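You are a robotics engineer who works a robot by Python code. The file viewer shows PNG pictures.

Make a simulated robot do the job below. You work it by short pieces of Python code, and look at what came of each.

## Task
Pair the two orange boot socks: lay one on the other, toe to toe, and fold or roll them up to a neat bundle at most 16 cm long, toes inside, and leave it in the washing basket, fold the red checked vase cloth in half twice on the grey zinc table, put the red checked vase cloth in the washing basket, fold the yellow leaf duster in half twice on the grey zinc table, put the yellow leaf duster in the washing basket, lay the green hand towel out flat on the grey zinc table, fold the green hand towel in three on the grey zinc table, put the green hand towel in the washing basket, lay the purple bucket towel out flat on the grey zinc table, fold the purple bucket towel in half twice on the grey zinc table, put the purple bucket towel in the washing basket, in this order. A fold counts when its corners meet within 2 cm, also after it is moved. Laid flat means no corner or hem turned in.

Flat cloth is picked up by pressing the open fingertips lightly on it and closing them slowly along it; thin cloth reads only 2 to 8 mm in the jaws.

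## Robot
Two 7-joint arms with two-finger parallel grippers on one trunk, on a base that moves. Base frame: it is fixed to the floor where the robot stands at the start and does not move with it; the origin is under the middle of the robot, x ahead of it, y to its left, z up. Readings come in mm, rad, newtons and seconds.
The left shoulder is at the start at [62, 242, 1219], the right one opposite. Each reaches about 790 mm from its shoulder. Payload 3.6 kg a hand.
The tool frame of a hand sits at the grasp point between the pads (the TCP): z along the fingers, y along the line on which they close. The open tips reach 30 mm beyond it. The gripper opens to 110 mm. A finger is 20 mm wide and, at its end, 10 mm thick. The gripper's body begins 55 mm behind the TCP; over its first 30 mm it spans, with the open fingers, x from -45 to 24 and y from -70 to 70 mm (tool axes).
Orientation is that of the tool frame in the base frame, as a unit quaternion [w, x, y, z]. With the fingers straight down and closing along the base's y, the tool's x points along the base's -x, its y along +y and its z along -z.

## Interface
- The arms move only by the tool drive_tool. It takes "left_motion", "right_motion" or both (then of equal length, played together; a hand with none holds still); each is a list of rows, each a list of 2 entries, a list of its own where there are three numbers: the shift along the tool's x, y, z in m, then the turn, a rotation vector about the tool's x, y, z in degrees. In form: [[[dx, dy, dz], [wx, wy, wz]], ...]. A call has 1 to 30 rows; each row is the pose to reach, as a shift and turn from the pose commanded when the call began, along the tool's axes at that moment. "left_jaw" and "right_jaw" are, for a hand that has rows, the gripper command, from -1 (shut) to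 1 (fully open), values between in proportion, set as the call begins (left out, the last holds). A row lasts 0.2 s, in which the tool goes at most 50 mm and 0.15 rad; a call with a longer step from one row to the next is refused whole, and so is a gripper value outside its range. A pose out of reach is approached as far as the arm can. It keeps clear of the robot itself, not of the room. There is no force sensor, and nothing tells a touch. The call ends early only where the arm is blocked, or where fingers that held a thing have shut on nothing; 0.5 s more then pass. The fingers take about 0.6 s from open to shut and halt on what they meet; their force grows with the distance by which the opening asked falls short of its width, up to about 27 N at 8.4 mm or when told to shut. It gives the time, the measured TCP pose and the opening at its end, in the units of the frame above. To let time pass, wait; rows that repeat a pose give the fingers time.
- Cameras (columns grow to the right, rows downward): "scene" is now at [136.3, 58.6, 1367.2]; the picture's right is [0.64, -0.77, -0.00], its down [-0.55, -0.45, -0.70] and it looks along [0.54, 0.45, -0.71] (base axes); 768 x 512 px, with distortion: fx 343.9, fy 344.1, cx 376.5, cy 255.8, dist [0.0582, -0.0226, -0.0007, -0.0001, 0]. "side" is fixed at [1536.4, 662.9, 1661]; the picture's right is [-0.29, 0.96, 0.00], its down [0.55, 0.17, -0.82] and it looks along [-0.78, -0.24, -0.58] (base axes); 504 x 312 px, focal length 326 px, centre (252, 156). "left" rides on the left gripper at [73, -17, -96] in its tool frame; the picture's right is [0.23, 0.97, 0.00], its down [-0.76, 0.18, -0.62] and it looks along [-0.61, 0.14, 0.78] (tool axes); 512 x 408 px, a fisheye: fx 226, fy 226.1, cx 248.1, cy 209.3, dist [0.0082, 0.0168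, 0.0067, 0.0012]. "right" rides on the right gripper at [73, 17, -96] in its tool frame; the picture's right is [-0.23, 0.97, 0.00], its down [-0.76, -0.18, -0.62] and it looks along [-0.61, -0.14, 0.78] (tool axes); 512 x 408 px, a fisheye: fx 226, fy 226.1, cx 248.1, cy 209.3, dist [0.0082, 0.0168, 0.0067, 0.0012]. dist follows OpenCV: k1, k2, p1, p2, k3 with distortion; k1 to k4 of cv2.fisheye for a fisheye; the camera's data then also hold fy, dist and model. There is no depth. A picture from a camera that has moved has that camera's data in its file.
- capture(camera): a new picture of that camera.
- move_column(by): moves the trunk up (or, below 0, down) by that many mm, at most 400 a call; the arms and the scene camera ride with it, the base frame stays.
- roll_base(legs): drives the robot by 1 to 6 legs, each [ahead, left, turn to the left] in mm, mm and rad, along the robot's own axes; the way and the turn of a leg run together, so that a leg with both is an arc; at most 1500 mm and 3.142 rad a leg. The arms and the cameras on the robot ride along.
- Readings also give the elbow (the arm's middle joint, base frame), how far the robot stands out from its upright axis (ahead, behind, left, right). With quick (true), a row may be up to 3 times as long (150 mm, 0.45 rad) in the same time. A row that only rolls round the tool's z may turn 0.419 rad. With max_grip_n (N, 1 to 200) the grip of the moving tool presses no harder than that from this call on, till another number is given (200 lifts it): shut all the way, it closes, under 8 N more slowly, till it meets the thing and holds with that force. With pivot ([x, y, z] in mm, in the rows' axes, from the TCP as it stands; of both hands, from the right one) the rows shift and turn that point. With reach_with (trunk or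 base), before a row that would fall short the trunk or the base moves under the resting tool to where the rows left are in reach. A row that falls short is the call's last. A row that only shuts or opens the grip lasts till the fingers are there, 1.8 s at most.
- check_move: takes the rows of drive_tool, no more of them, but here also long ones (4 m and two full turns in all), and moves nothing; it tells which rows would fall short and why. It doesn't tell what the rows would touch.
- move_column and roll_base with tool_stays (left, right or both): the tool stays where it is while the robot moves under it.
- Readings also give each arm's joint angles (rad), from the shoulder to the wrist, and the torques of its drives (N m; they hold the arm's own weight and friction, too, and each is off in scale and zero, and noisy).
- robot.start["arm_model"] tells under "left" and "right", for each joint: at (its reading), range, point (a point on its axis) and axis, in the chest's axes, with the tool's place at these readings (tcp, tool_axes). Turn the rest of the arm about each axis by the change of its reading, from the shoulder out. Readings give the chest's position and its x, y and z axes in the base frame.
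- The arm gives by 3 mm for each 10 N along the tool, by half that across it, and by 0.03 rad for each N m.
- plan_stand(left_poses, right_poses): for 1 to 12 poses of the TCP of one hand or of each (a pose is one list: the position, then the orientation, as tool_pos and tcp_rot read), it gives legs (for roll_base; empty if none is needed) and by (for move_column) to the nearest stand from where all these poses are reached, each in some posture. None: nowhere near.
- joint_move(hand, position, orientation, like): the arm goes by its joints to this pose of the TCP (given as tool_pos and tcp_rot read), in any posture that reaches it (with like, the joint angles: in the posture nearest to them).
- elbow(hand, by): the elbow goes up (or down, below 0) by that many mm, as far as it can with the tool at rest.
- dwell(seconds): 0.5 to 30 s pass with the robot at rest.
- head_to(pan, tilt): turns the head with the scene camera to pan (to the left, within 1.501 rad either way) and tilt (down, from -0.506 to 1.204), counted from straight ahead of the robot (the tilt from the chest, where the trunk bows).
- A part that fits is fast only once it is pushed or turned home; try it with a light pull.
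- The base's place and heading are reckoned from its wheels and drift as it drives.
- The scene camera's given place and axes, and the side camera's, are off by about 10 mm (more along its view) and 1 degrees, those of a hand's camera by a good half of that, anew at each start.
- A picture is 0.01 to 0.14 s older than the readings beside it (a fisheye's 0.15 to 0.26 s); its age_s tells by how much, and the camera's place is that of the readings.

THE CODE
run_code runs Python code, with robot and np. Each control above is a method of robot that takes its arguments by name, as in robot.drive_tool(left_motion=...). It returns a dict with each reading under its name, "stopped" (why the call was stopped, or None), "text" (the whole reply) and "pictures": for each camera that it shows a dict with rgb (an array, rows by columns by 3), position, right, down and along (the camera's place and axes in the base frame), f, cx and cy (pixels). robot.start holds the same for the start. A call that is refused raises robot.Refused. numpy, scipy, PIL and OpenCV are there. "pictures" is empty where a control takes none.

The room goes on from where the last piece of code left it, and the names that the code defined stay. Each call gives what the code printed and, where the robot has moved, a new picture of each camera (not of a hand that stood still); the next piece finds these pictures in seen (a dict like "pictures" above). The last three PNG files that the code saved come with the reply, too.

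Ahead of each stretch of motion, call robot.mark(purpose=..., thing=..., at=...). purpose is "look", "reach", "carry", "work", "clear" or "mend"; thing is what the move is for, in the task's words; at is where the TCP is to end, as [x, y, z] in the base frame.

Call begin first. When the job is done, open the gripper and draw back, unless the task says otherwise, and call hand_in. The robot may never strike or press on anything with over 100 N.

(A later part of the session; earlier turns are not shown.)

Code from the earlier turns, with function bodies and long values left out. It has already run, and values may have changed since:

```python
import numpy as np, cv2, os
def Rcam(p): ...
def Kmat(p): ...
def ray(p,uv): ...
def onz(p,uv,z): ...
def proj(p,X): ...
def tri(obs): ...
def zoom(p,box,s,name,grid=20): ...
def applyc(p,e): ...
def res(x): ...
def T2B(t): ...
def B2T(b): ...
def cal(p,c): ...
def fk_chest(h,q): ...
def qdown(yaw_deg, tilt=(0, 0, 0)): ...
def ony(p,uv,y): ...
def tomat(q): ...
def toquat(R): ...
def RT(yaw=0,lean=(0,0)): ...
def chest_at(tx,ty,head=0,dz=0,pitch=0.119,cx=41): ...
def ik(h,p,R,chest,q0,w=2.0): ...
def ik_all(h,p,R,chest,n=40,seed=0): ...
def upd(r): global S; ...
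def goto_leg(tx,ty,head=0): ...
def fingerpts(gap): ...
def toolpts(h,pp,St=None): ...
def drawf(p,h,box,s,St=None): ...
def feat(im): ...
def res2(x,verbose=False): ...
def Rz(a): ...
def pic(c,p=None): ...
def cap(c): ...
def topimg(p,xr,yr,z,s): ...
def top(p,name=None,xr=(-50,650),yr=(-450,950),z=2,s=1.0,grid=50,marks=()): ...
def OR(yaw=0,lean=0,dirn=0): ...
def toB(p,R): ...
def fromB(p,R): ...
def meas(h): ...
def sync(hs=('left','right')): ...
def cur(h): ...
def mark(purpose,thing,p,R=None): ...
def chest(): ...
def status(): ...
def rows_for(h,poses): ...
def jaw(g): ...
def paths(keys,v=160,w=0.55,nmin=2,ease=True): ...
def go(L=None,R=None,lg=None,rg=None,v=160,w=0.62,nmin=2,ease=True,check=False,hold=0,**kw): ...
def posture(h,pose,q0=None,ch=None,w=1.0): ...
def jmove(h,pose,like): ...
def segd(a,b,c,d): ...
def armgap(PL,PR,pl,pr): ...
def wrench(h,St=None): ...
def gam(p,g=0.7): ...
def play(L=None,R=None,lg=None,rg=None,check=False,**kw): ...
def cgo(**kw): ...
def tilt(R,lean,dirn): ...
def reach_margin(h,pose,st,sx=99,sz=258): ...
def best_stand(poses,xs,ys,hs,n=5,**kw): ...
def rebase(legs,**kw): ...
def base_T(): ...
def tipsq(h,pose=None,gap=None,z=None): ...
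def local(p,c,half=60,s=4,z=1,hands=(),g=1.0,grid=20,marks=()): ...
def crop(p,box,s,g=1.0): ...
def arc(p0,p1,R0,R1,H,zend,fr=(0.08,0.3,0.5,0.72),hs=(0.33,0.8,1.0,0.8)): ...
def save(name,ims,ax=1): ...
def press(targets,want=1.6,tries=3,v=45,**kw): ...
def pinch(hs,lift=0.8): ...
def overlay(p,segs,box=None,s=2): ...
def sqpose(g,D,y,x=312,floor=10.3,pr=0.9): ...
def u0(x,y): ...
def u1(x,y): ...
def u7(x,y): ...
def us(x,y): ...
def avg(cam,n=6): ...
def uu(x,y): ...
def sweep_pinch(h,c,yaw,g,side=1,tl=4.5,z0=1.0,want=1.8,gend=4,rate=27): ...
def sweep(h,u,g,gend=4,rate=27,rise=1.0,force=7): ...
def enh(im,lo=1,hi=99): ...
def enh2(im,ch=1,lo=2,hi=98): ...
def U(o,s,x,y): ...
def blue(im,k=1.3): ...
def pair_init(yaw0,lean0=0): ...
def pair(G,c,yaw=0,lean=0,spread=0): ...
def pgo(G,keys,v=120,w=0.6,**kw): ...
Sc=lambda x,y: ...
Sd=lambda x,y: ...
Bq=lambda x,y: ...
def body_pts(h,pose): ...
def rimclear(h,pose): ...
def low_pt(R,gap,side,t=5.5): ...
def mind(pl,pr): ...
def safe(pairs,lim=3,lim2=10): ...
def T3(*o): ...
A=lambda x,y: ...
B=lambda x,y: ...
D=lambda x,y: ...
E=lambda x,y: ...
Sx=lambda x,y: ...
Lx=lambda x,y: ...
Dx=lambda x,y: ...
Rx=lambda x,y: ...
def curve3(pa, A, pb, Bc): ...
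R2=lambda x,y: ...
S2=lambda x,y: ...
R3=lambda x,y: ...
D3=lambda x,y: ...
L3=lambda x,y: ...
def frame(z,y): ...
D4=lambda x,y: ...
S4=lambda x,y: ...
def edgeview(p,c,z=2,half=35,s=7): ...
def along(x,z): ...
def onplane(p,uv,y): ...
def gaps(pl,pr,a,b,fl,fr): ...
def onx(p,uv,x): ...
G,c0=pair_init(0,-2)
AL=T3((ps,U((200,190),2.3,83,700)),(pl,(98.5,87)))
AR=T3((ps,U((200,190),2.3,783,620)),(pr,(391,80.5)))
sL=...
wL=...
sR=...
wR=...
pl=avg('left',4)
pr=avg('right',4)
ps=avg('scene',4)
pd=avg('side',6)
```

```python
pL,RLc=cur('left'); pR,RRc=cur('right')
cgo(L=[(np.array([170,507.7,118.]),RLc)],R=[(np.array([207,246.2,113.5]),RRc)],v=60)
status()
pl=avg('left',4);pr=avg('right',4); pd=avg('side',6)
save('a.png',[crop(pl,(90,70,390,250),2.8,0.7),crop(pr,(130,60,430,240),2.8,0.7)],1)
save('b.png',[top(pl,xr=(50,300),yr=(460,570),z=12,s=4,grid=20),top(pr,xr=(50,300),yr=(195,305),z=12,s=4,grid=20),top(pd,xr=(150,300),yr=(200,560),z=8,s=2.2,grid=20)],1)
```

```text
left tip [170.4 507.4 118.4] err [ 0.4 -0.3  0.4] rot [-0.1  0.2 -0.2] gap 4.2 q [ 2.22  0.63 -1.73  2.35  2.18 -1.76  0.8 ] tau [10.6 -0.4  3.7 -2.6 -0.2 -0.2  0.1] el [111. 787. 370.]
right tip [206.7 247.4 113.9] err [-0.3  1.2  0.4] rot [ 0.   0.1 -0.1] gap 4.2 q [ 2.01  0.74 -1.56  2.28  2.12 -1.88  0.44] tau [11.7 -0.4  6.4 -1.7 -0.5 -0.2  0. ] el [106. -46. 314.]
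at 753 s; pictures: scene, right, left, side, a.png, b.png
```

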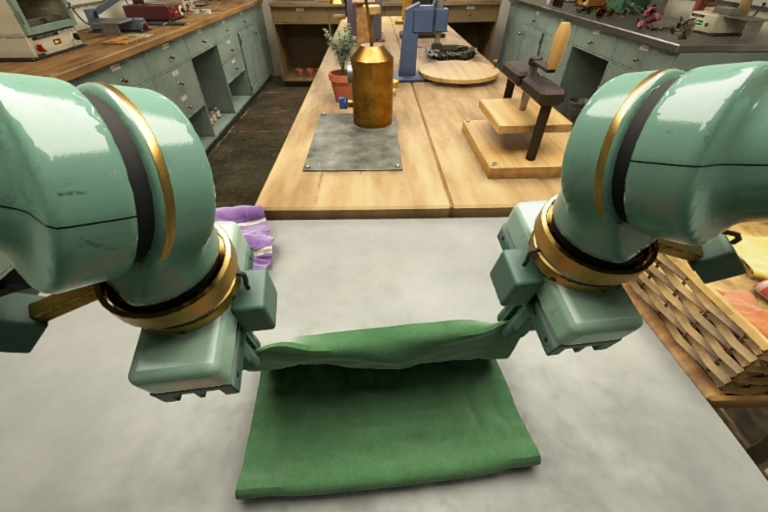

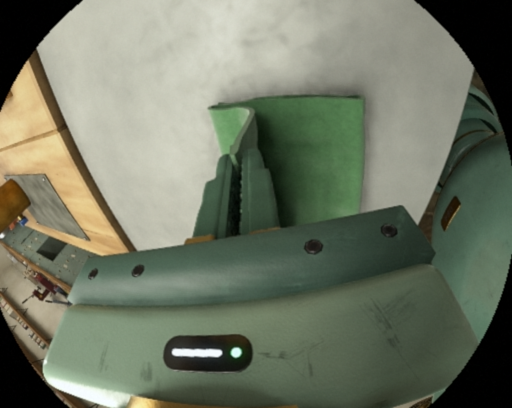

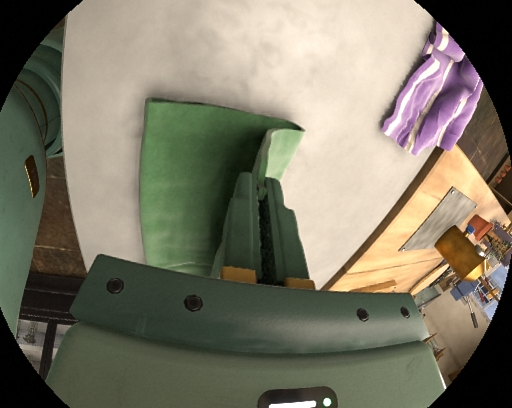

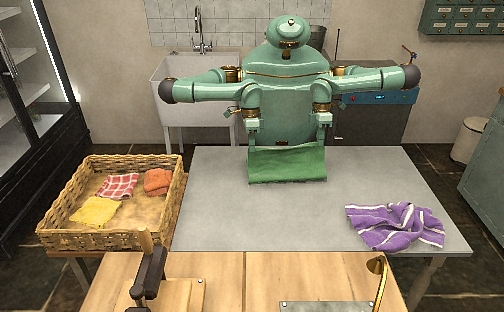

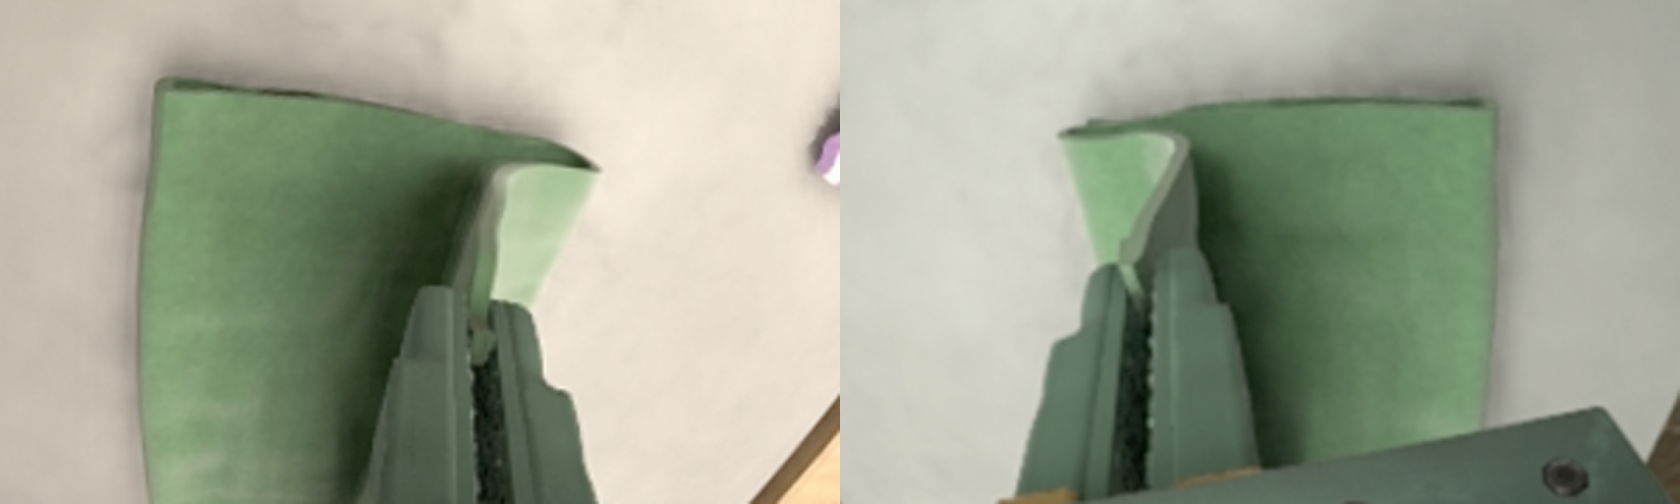

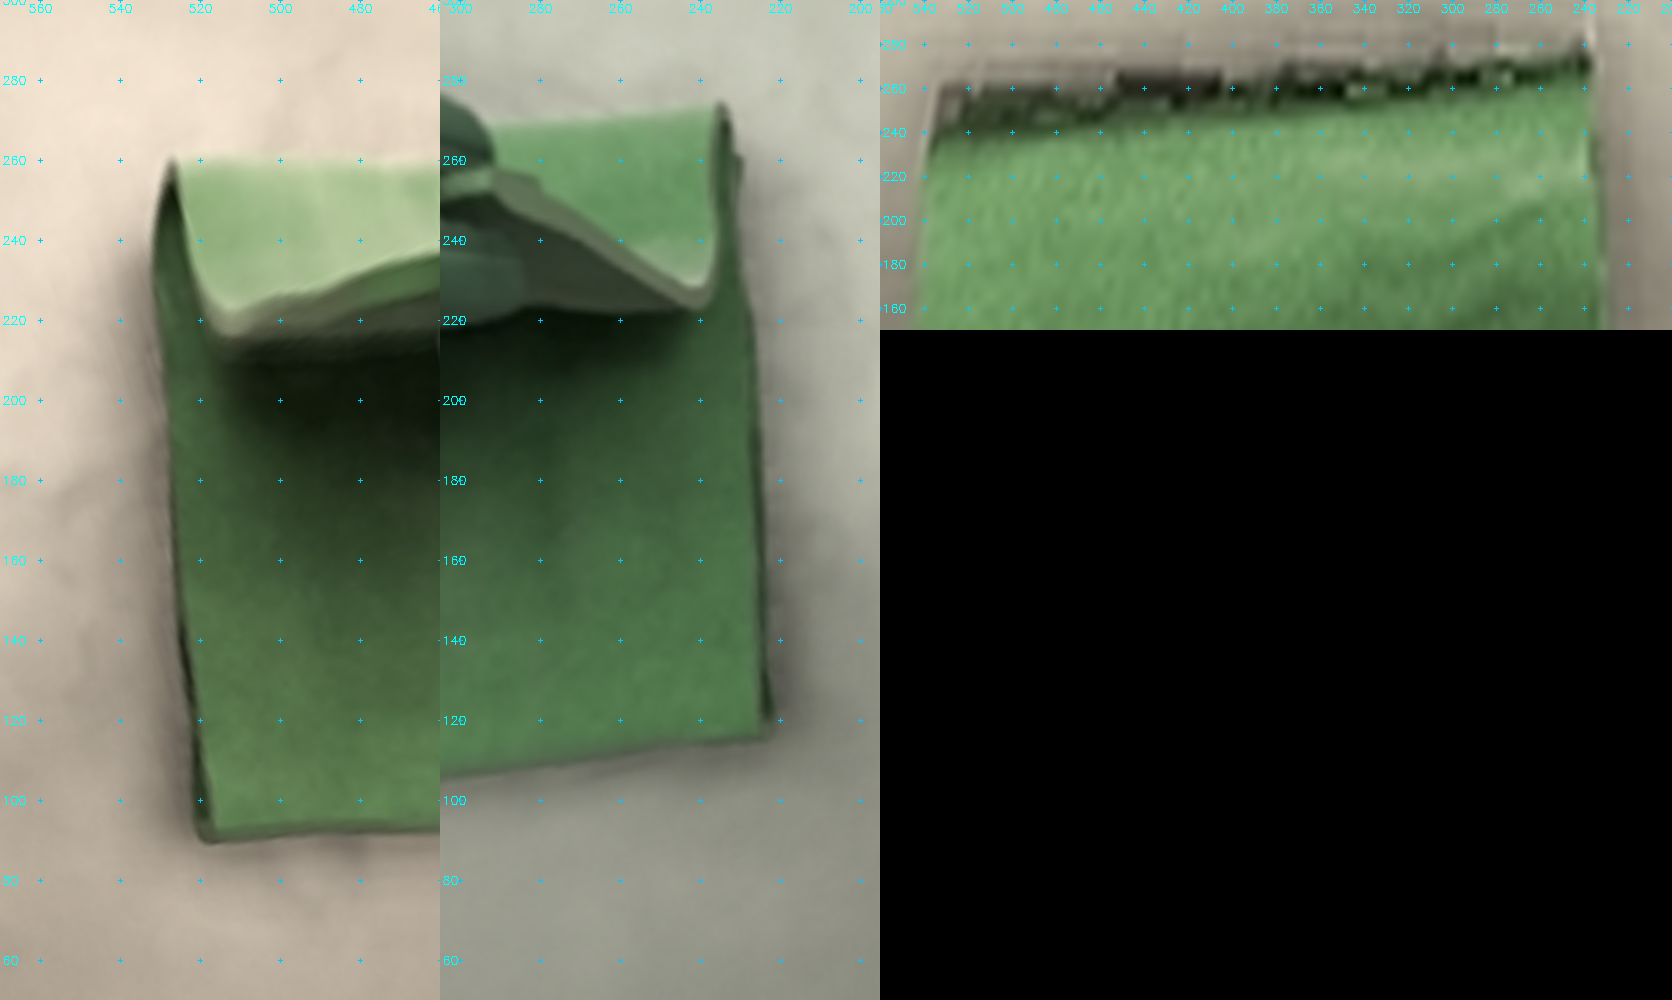

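```python
cgo(L=[(np.array([158,507.0,121.]),RLc)],v=50)
status()
pl=avg('left',4);pr=avg('right',4); pd=avg('side',8)
save('a.png',[crop(pl,(220,90,340,190),7,0.7),crop(pr,(185,75,305,175),7,0.7)],1)
save('b.png',[top(pl,xr=(50,300),yr=(460,570),z=12,s=4,grid=20),top(pr,xr=(50,300),yr=(195,305),z=12,s=4,grid=20),top(pd,xr=(150,300),yr=(200,560),z=12,s=2.2,grid=20)],1)
print(pl['position'],pr['position'],pd['position'])
```

```text
left tip [159.  506.9 121.8] err [ 1.  -0.1  0.8] rot [-0.1  0.2 -0.2] gap 4.2 q [ 2.25  0.62 -1.72  2.38  2.2  -1.76  0.83] tau [ 9.9 -0.4  3.6 -1.8 -0.2 -0.2  0.1] el [109. 787. 376.]
right tip [206.9 247.3 113.7] err [-0.1  1.1  0.2] rot [ 0.   0.1 -0.1] gap 4.2 q [ 2.01  0.74 -1.56  2.28  2.12 -1.88  0.44] tau [11.2 -0.6  6.8 -1.7 -0.5 -0.2 -0. ] el [106. -46. 314.]
[ 98.39240882 573.79427131 229.51742232] [160.92337724 176.19958044 230.99396311] [1208.85423145  254.58479482  797.51347257]
at 755 s; pictures: scene, left, side, a.png, b.png
```

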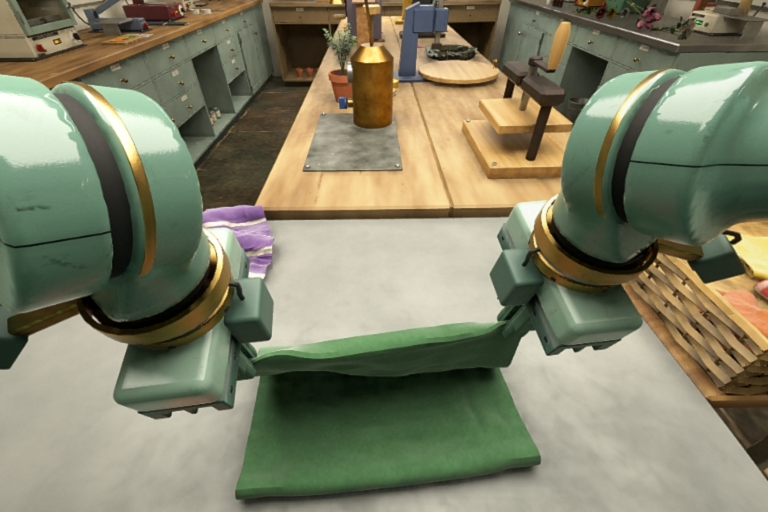

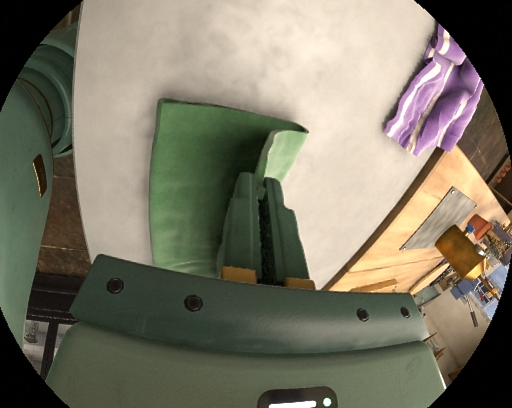

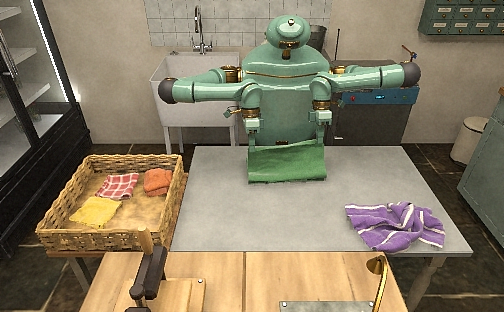

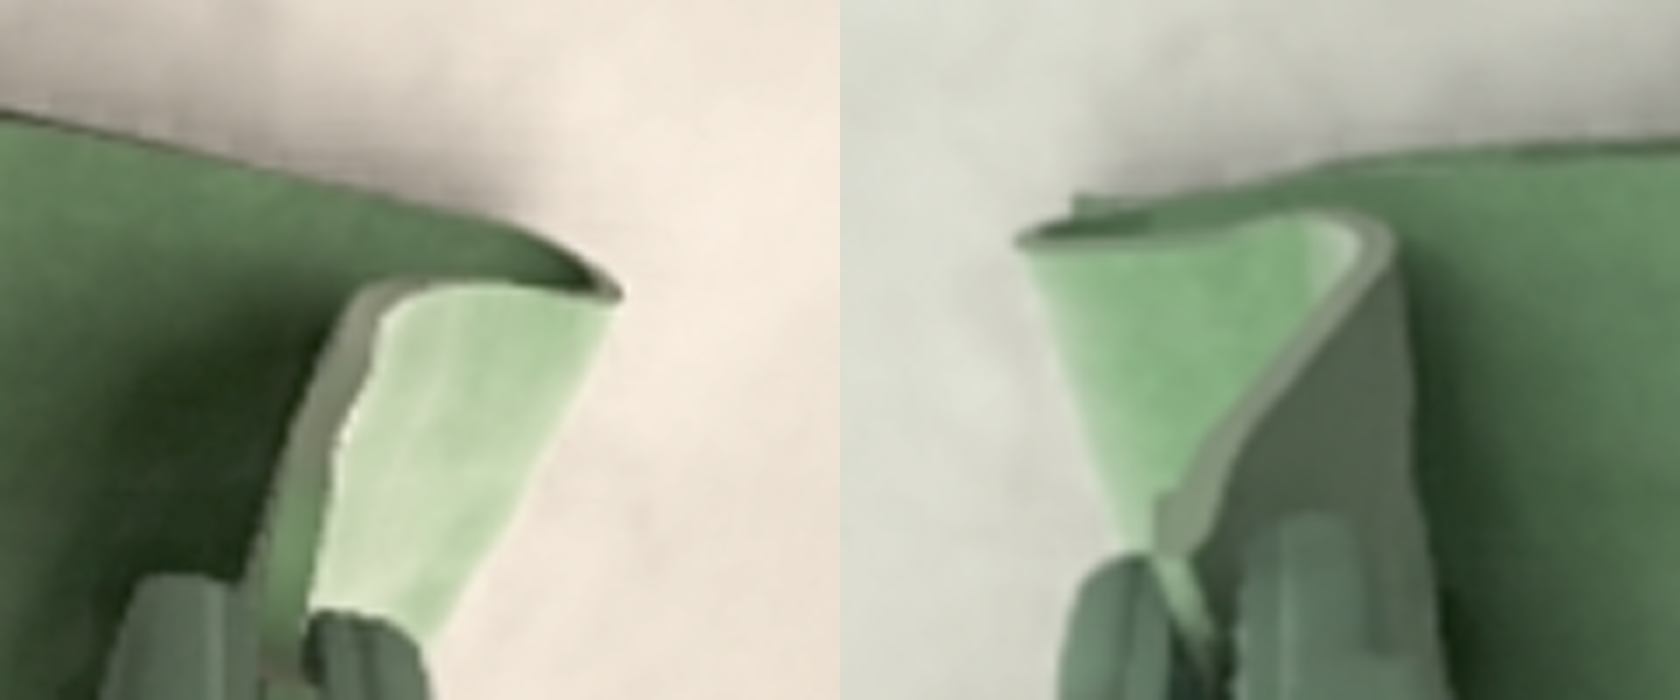

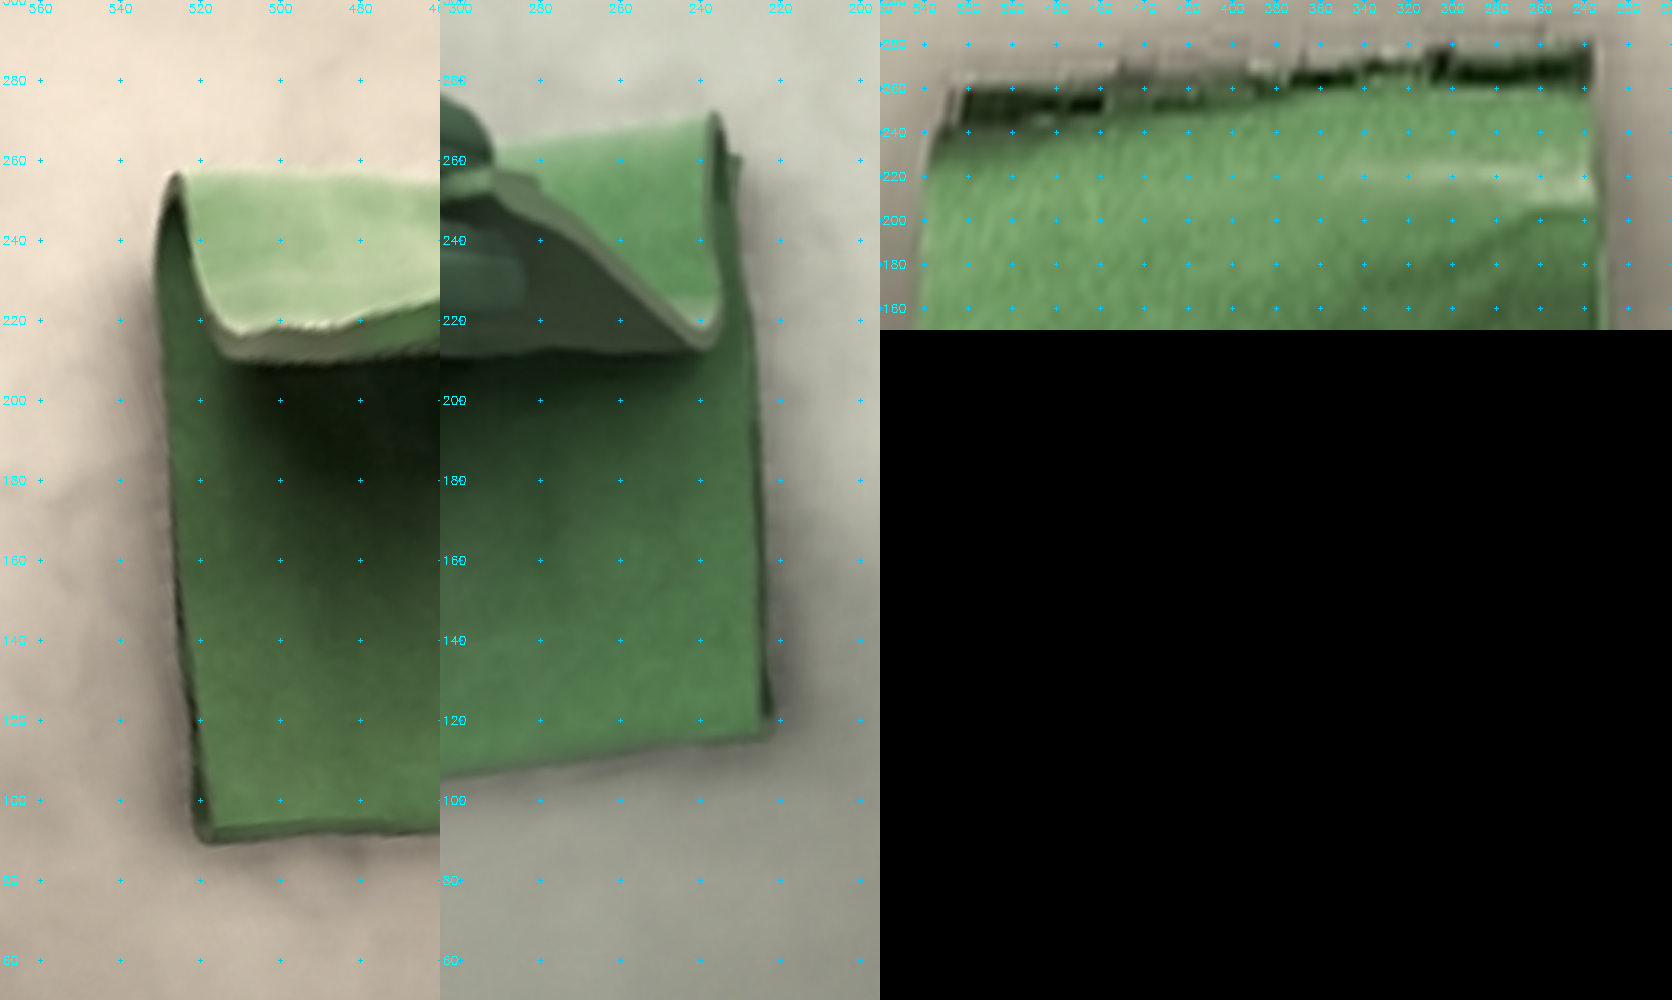

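```python
b0=(cur('left'),cur('right'))
r=rebase([goto_leg(-450,388,0)],tool_stays='both')
print(base_T()); status()
pl=avg('left',4);pr=avg('right',4); pd=avg('side',6)
save('b.png',[top(pl,xr=(50,300),yr=(460,570),z=12,s=4,grid=20),top(pr,xr=(50,300),yr=(195,305),z=12,s=4,grid=20),top(pd,xr=(150,300),yr=(200,560),z=12,s=2.2,grid=20)],1)
```

```text
[-452.5  382.     0.4]
left tip [155.9 508.6 121.9] err [0. 0. 0.] rot [0. 0. 0.] gap 4.2 q [ 2.    0.44 -1.64  1.51  2.08 -1.81  0.18] tau [15.2  0.6  4.8 -0.9 -0.4 -0.1  0.2] el [-73. 736. 318.]
right tip [206.5 249.2 114.4] err [0. 0. 0.] rot [0. 0. 0.] gap 4.2 q [ 1.83  0.43 -1.42  1.3   1.96 -1.86 -0.22] tau [16.5 -0.1  7.6  0.1 -0.5  0.1 -0.1] el [-58.  41. 277.]
at 760 s; pictures: scene, left, side, b.png
```

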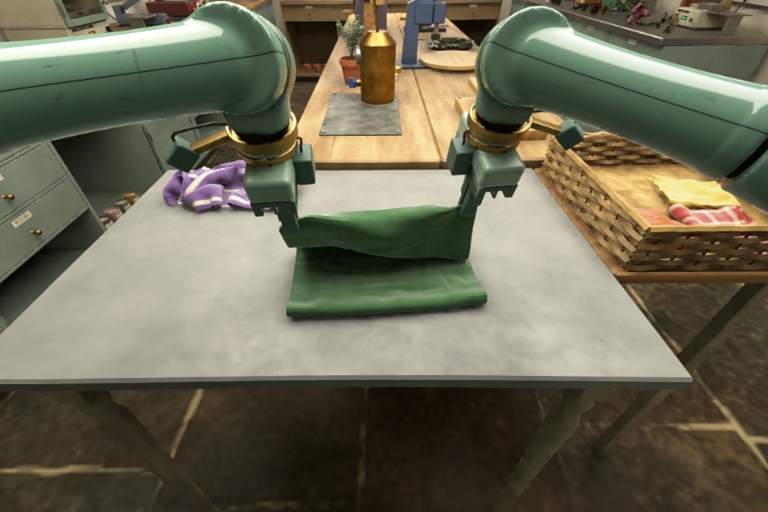

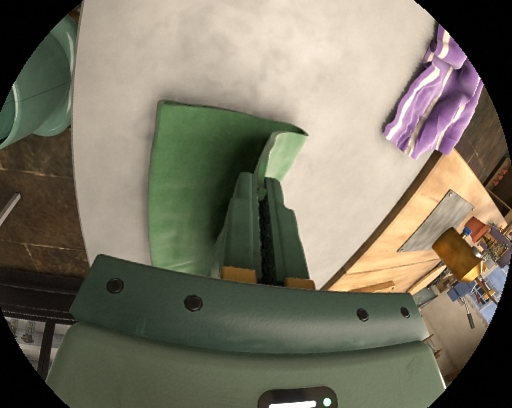

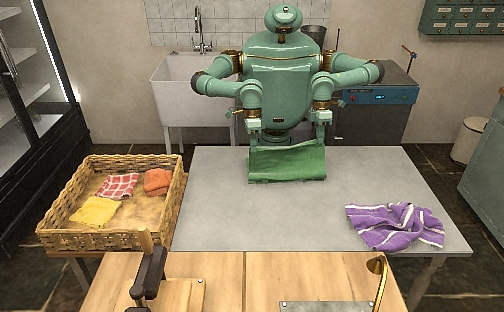

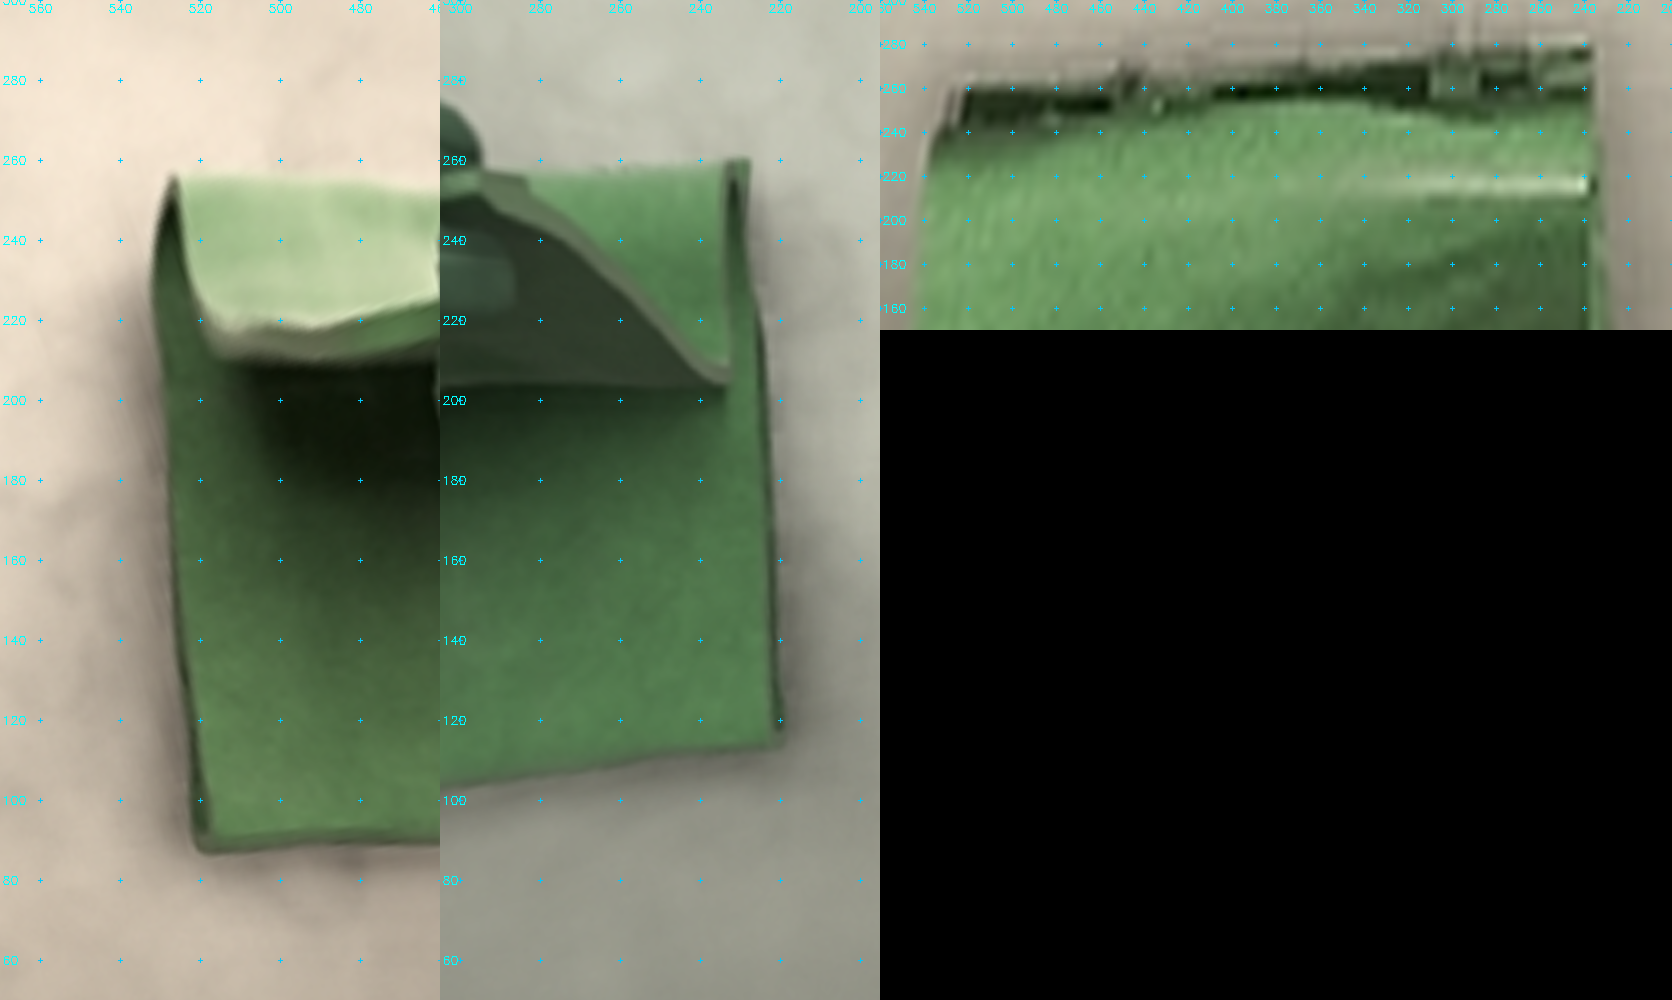

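```python
pL,RLc=cur('left'); pR,RRc=cur('right')
mark('mend','green hand towel',np.array([183,508,100.]),RLc)
cgo(L=[(np.array([218,511,134.]),RLc)],R=[(np.array([256,249,138.]),RRc)],v=90)
cgo(L=[(np.array([182,508.5,100.]),RLc)],R=[(np.array([216,246,100.]),RRc)],v=90)
status()
pl=avg('left',4);pr=avg('right',4); pd=avg('side',6)
save('b.png',[top(pl,xr=(50,300),yr=(460,570),z=12,s=4,grid=20),top(pr,xr=(50,300),yr=(195,305),z=12,s=4,grid=20),top(pd,xr=(150,300),yr=(200,560),z=12,s=2.2,grid=20)],1)
```

```text
left tip [181.4 509.1 100.2] err [-0.6  0.6  0.2] rot [0.1 0.1 0. ] gap 4.2 q [ 1.93  0.4  -1.62  1.38  2.01 -1.78  0.09] tau [15.7  0.1  4.7 -1.2 -0.2 -0.1  0. ] el [-65. 723. 300.]
right tip [215.7 246.9  99. ] err [-0.3  0.9 -1. ] rot [-0. -0.  0.] gap 4.2 q [ 1.8   0.42 -1.41  1.26  1.92 -1.84 -0.27] tau [17.2 -0.3  7.4 -0.3 -0.4 -0.  -0.1] el [-56.  45. 266.]
at 764 s; pictures: scene, right, left, side, b.png
```

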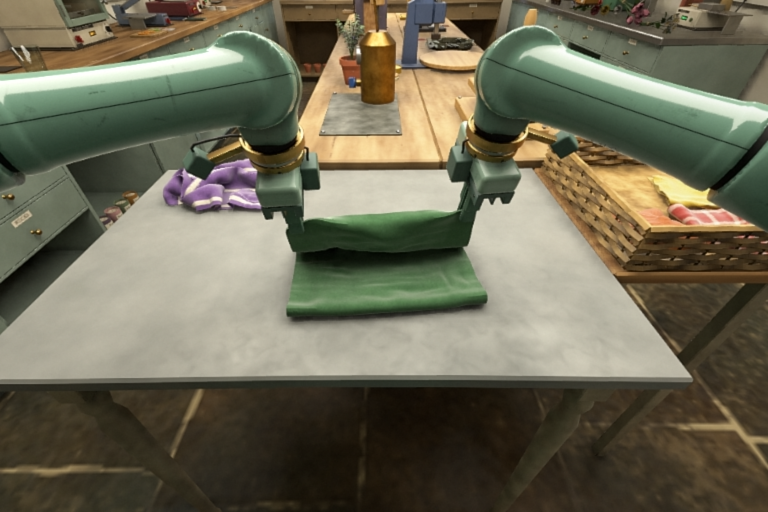

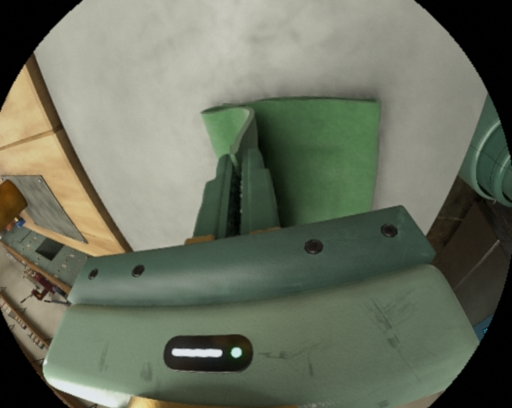

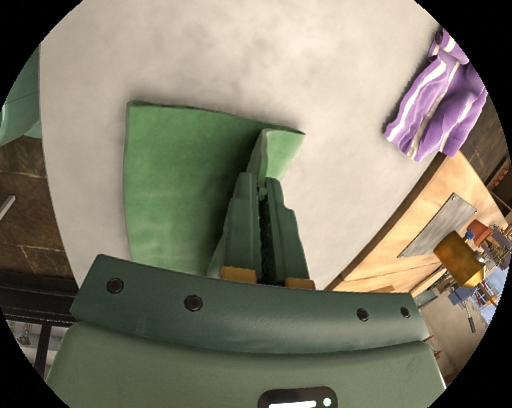

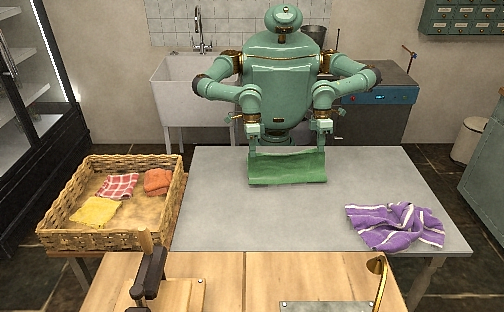

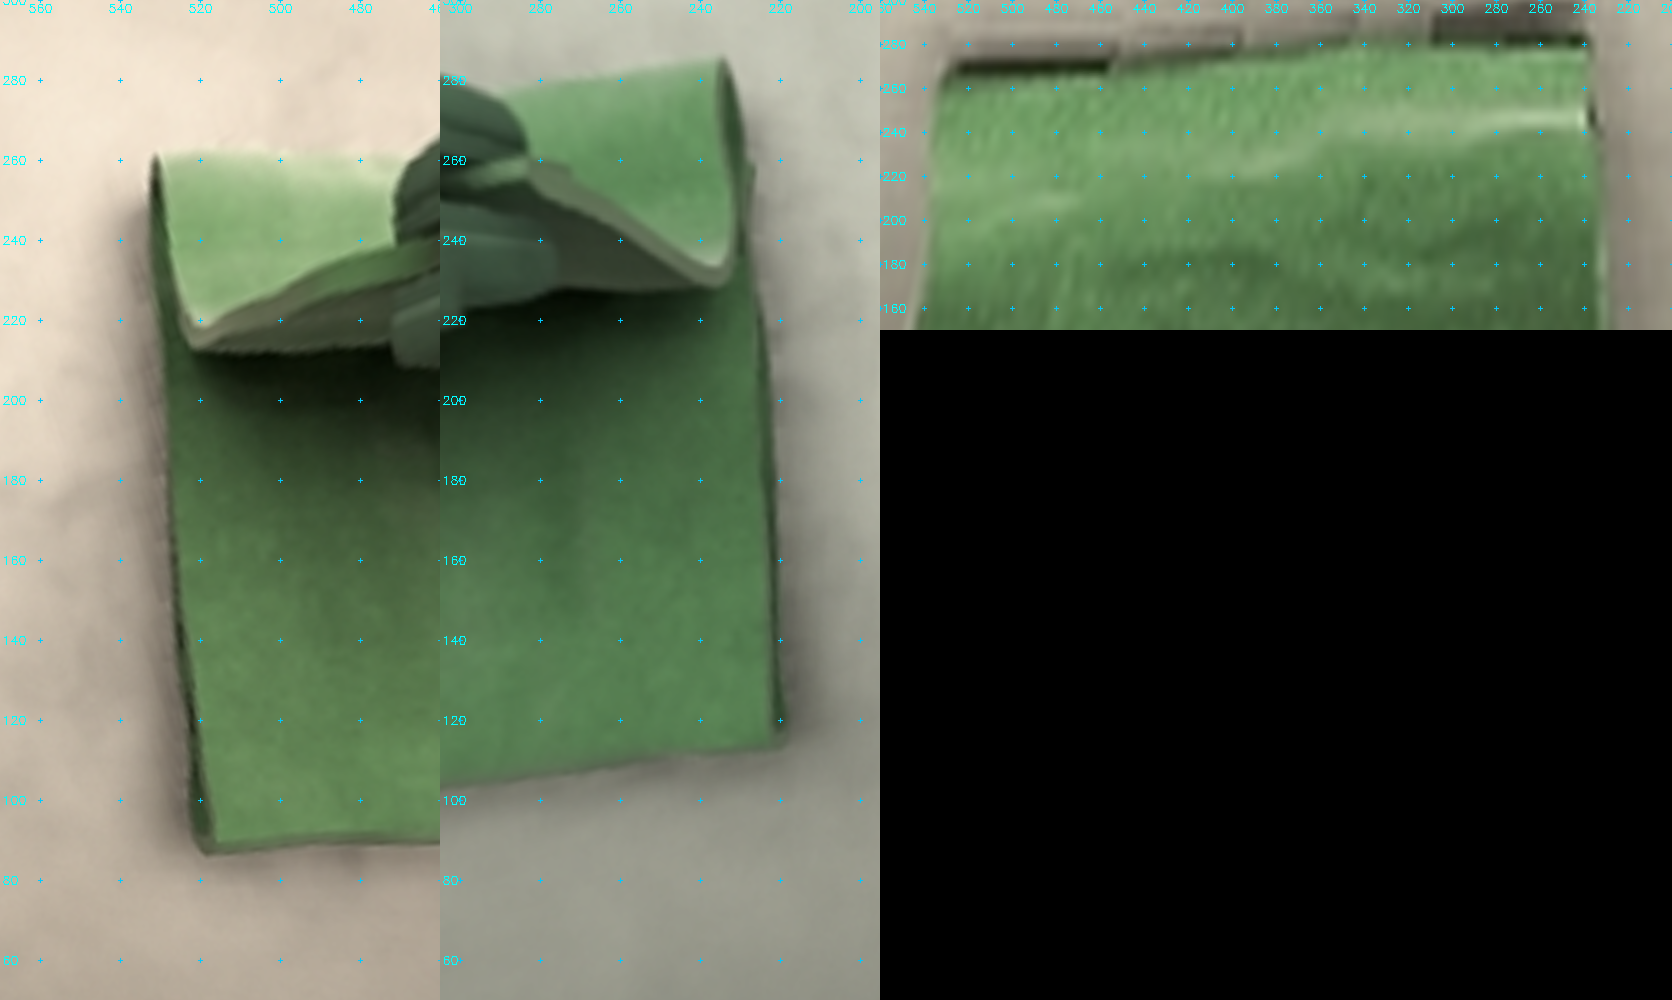

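```python
mark('work','green hand towel',np.array([107,503,17.]),RLc)
RL2=tilt(RLc,8,4); RR2=tilt(RRc,8,4)
cgo(L=[(np.array([159,508,114.]),RLc),(np.array([127,505.5,70.]),RL2)],R=[(np.array([208,246,110.]),RRc),(np.array([178,244.5,70.]),RR2)],v=70)
status()
pl=avg('left',4);pr=avg('right',4); pd=avg('side',6)
save('a.png',[crop(pl,(150,90,400,230),3.3,0.7),crop(pr,(130,75,380,215),3.3,0.7)],1)
save('b.png',[top(pl,xr=(50,300),yr=(460,570),z=12,s=4,grid=20),top(pr,xr=(50,300),yr=(195,305),z=12,s=4,grid=20),top(pd,xr=(150,300),yr=(200,560),z=12,s=2.2,grid=20)],1)
print(pl['position'],pr['position'])
```

```text
left tip [126.2 505.8  70.6] err [-0.8  0.3  0.6] rot [-0.1  0.   0.1] gap 3.9 q [ 1.91  0.53 -1.68  1.81  1.78 -1.7   0.38] tau [13.6  0.8  4.9 -0.4 -0.5 -0.1  0.1] el [-79. 761. 291.]
right tip [177.9 245.2  69.6] err [-0.1  0.7 -0.4] rot [ 0.1  0.1 -0.3] gap 4.2 q [ 1.72  0.58 -1.44  1.64  1.7  -1.72 -0.09] tau [15.   0.5  7.8  0.  -0.7 -0.1  0. ] el [-75.  -2. 243.]
[ 50.6901564  570.99853553 169.5155542 ] [116.03990844 172.84982561 178.20205553]
at 766 s; pictures: scene, right, left, side, a.png, b.png
```

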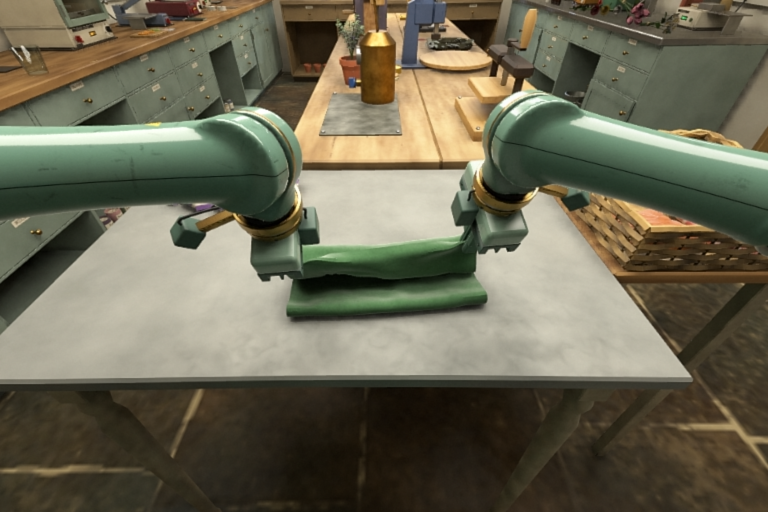

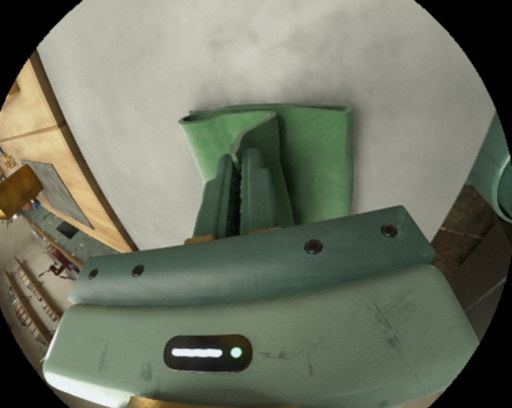

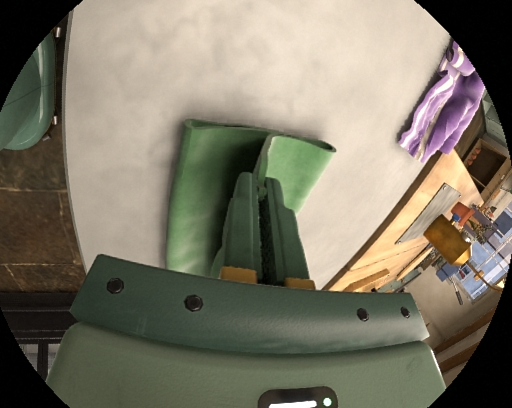

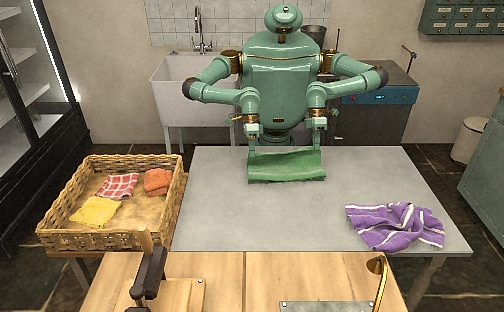

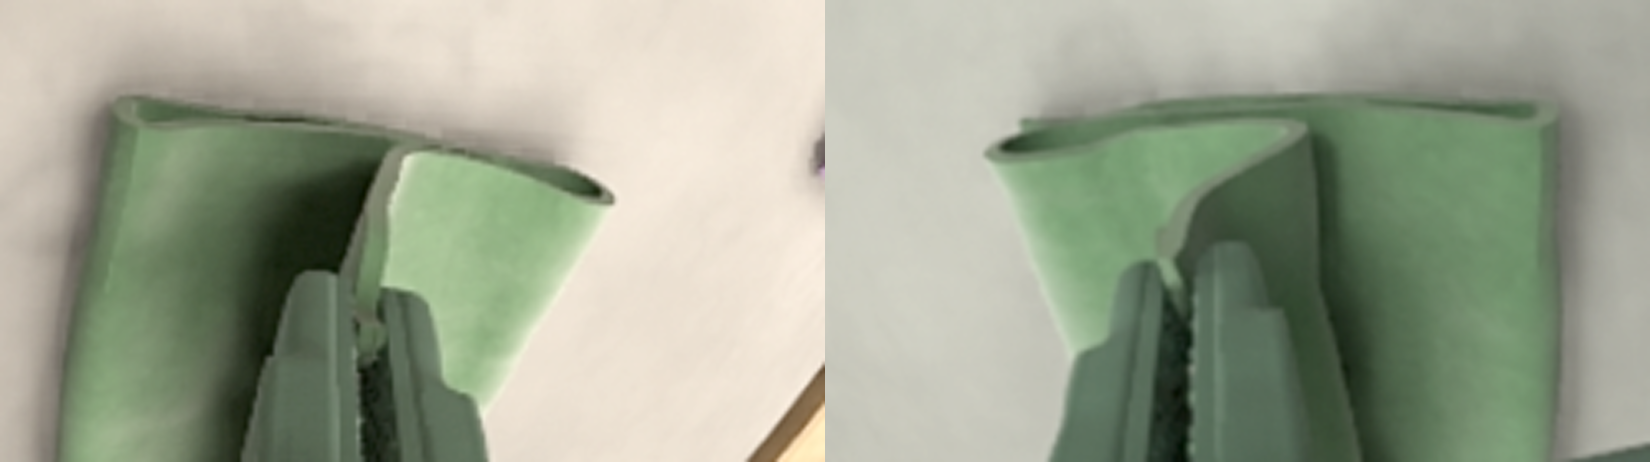

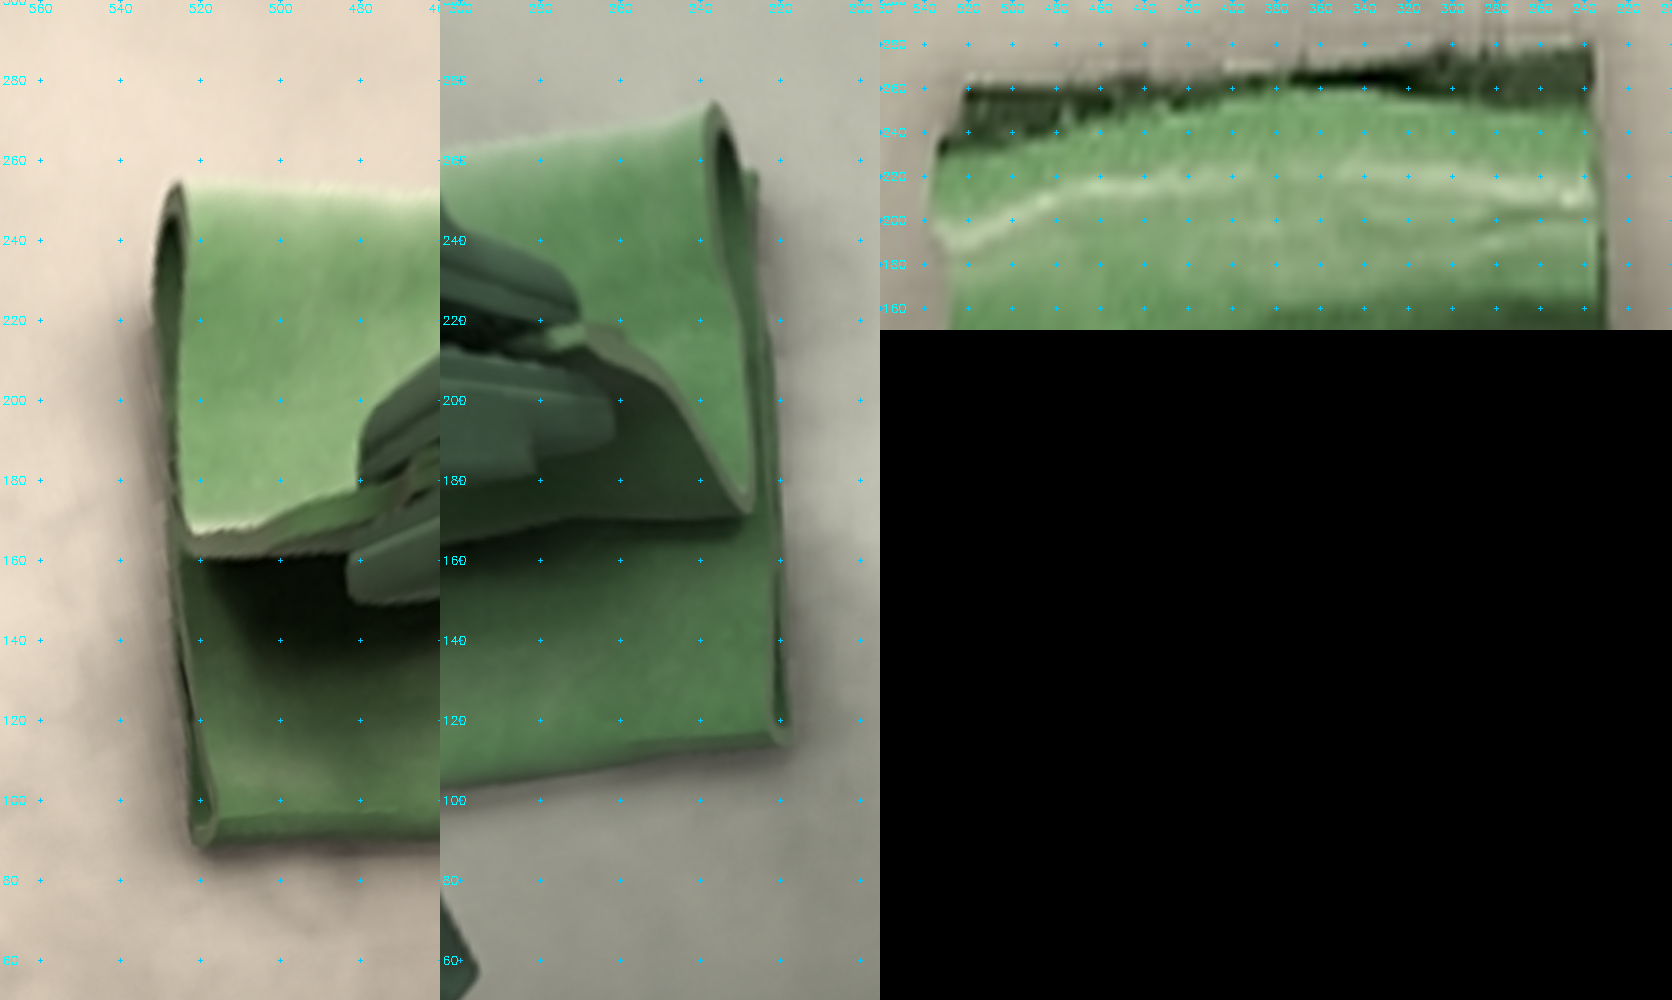

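```python
mark('mend','green hand towel',np.array([181,508.5,114.]),RLc)
cgo(L=[(np.array([181,508.5,114.]),RLc)],R=[(np.array([214,246,114.]),RRc)],v=80)
status()
pl=avg('left',4);pr=avg('right',4); pd=avg('side',6)
save('a.png',[crop(pl,(220,90,340,190),7,0.7),crop(pr,(185,75,305,175),7,0.7)],1)
save('b.png',[top(pl,xr=(50,300),yr=(460,570),z=12,s=4,grid=20),top(pr,xr=(50,300),yr=(195,305),z=12,s=4,grid=20),top(pd,xr=(150,300),yr=(200,560),z=12,s=2.2,grid=20)],1)
print(pl['position'],pr['position'])
```

```text
left tip [180.4 508.7 114.8] err [-0.6  0.2  0.8] rot [-0.2 -0.1 -0. ] gap 3.9 q [ 1.95  0.4  -1.61  1.38  2.04 -1.8   0.1 ] tau [15.   0.1  4.5 -0.8 -0.3  0.1  0.1] el [-65. 723. 307.]
right tip [214.  246.8 113.7] err [ 0.   0.8 -0.3] rot [ 0.1 -0.2 -0.2] gap 4.2 q [ 1.82  0.42 -1.4   1.26  1.95 -1.87 -0.25] tau [16.5  0.4  6.9  0.  -0.4  0.1  0. ] el [-56.  44. 274.]
[119.66533688 575.3809865  222.21010995] [167.58957941 175.2096736  229.97858268]
at 768 s; pictures: scene, right, left, side, a.png, b.png
```

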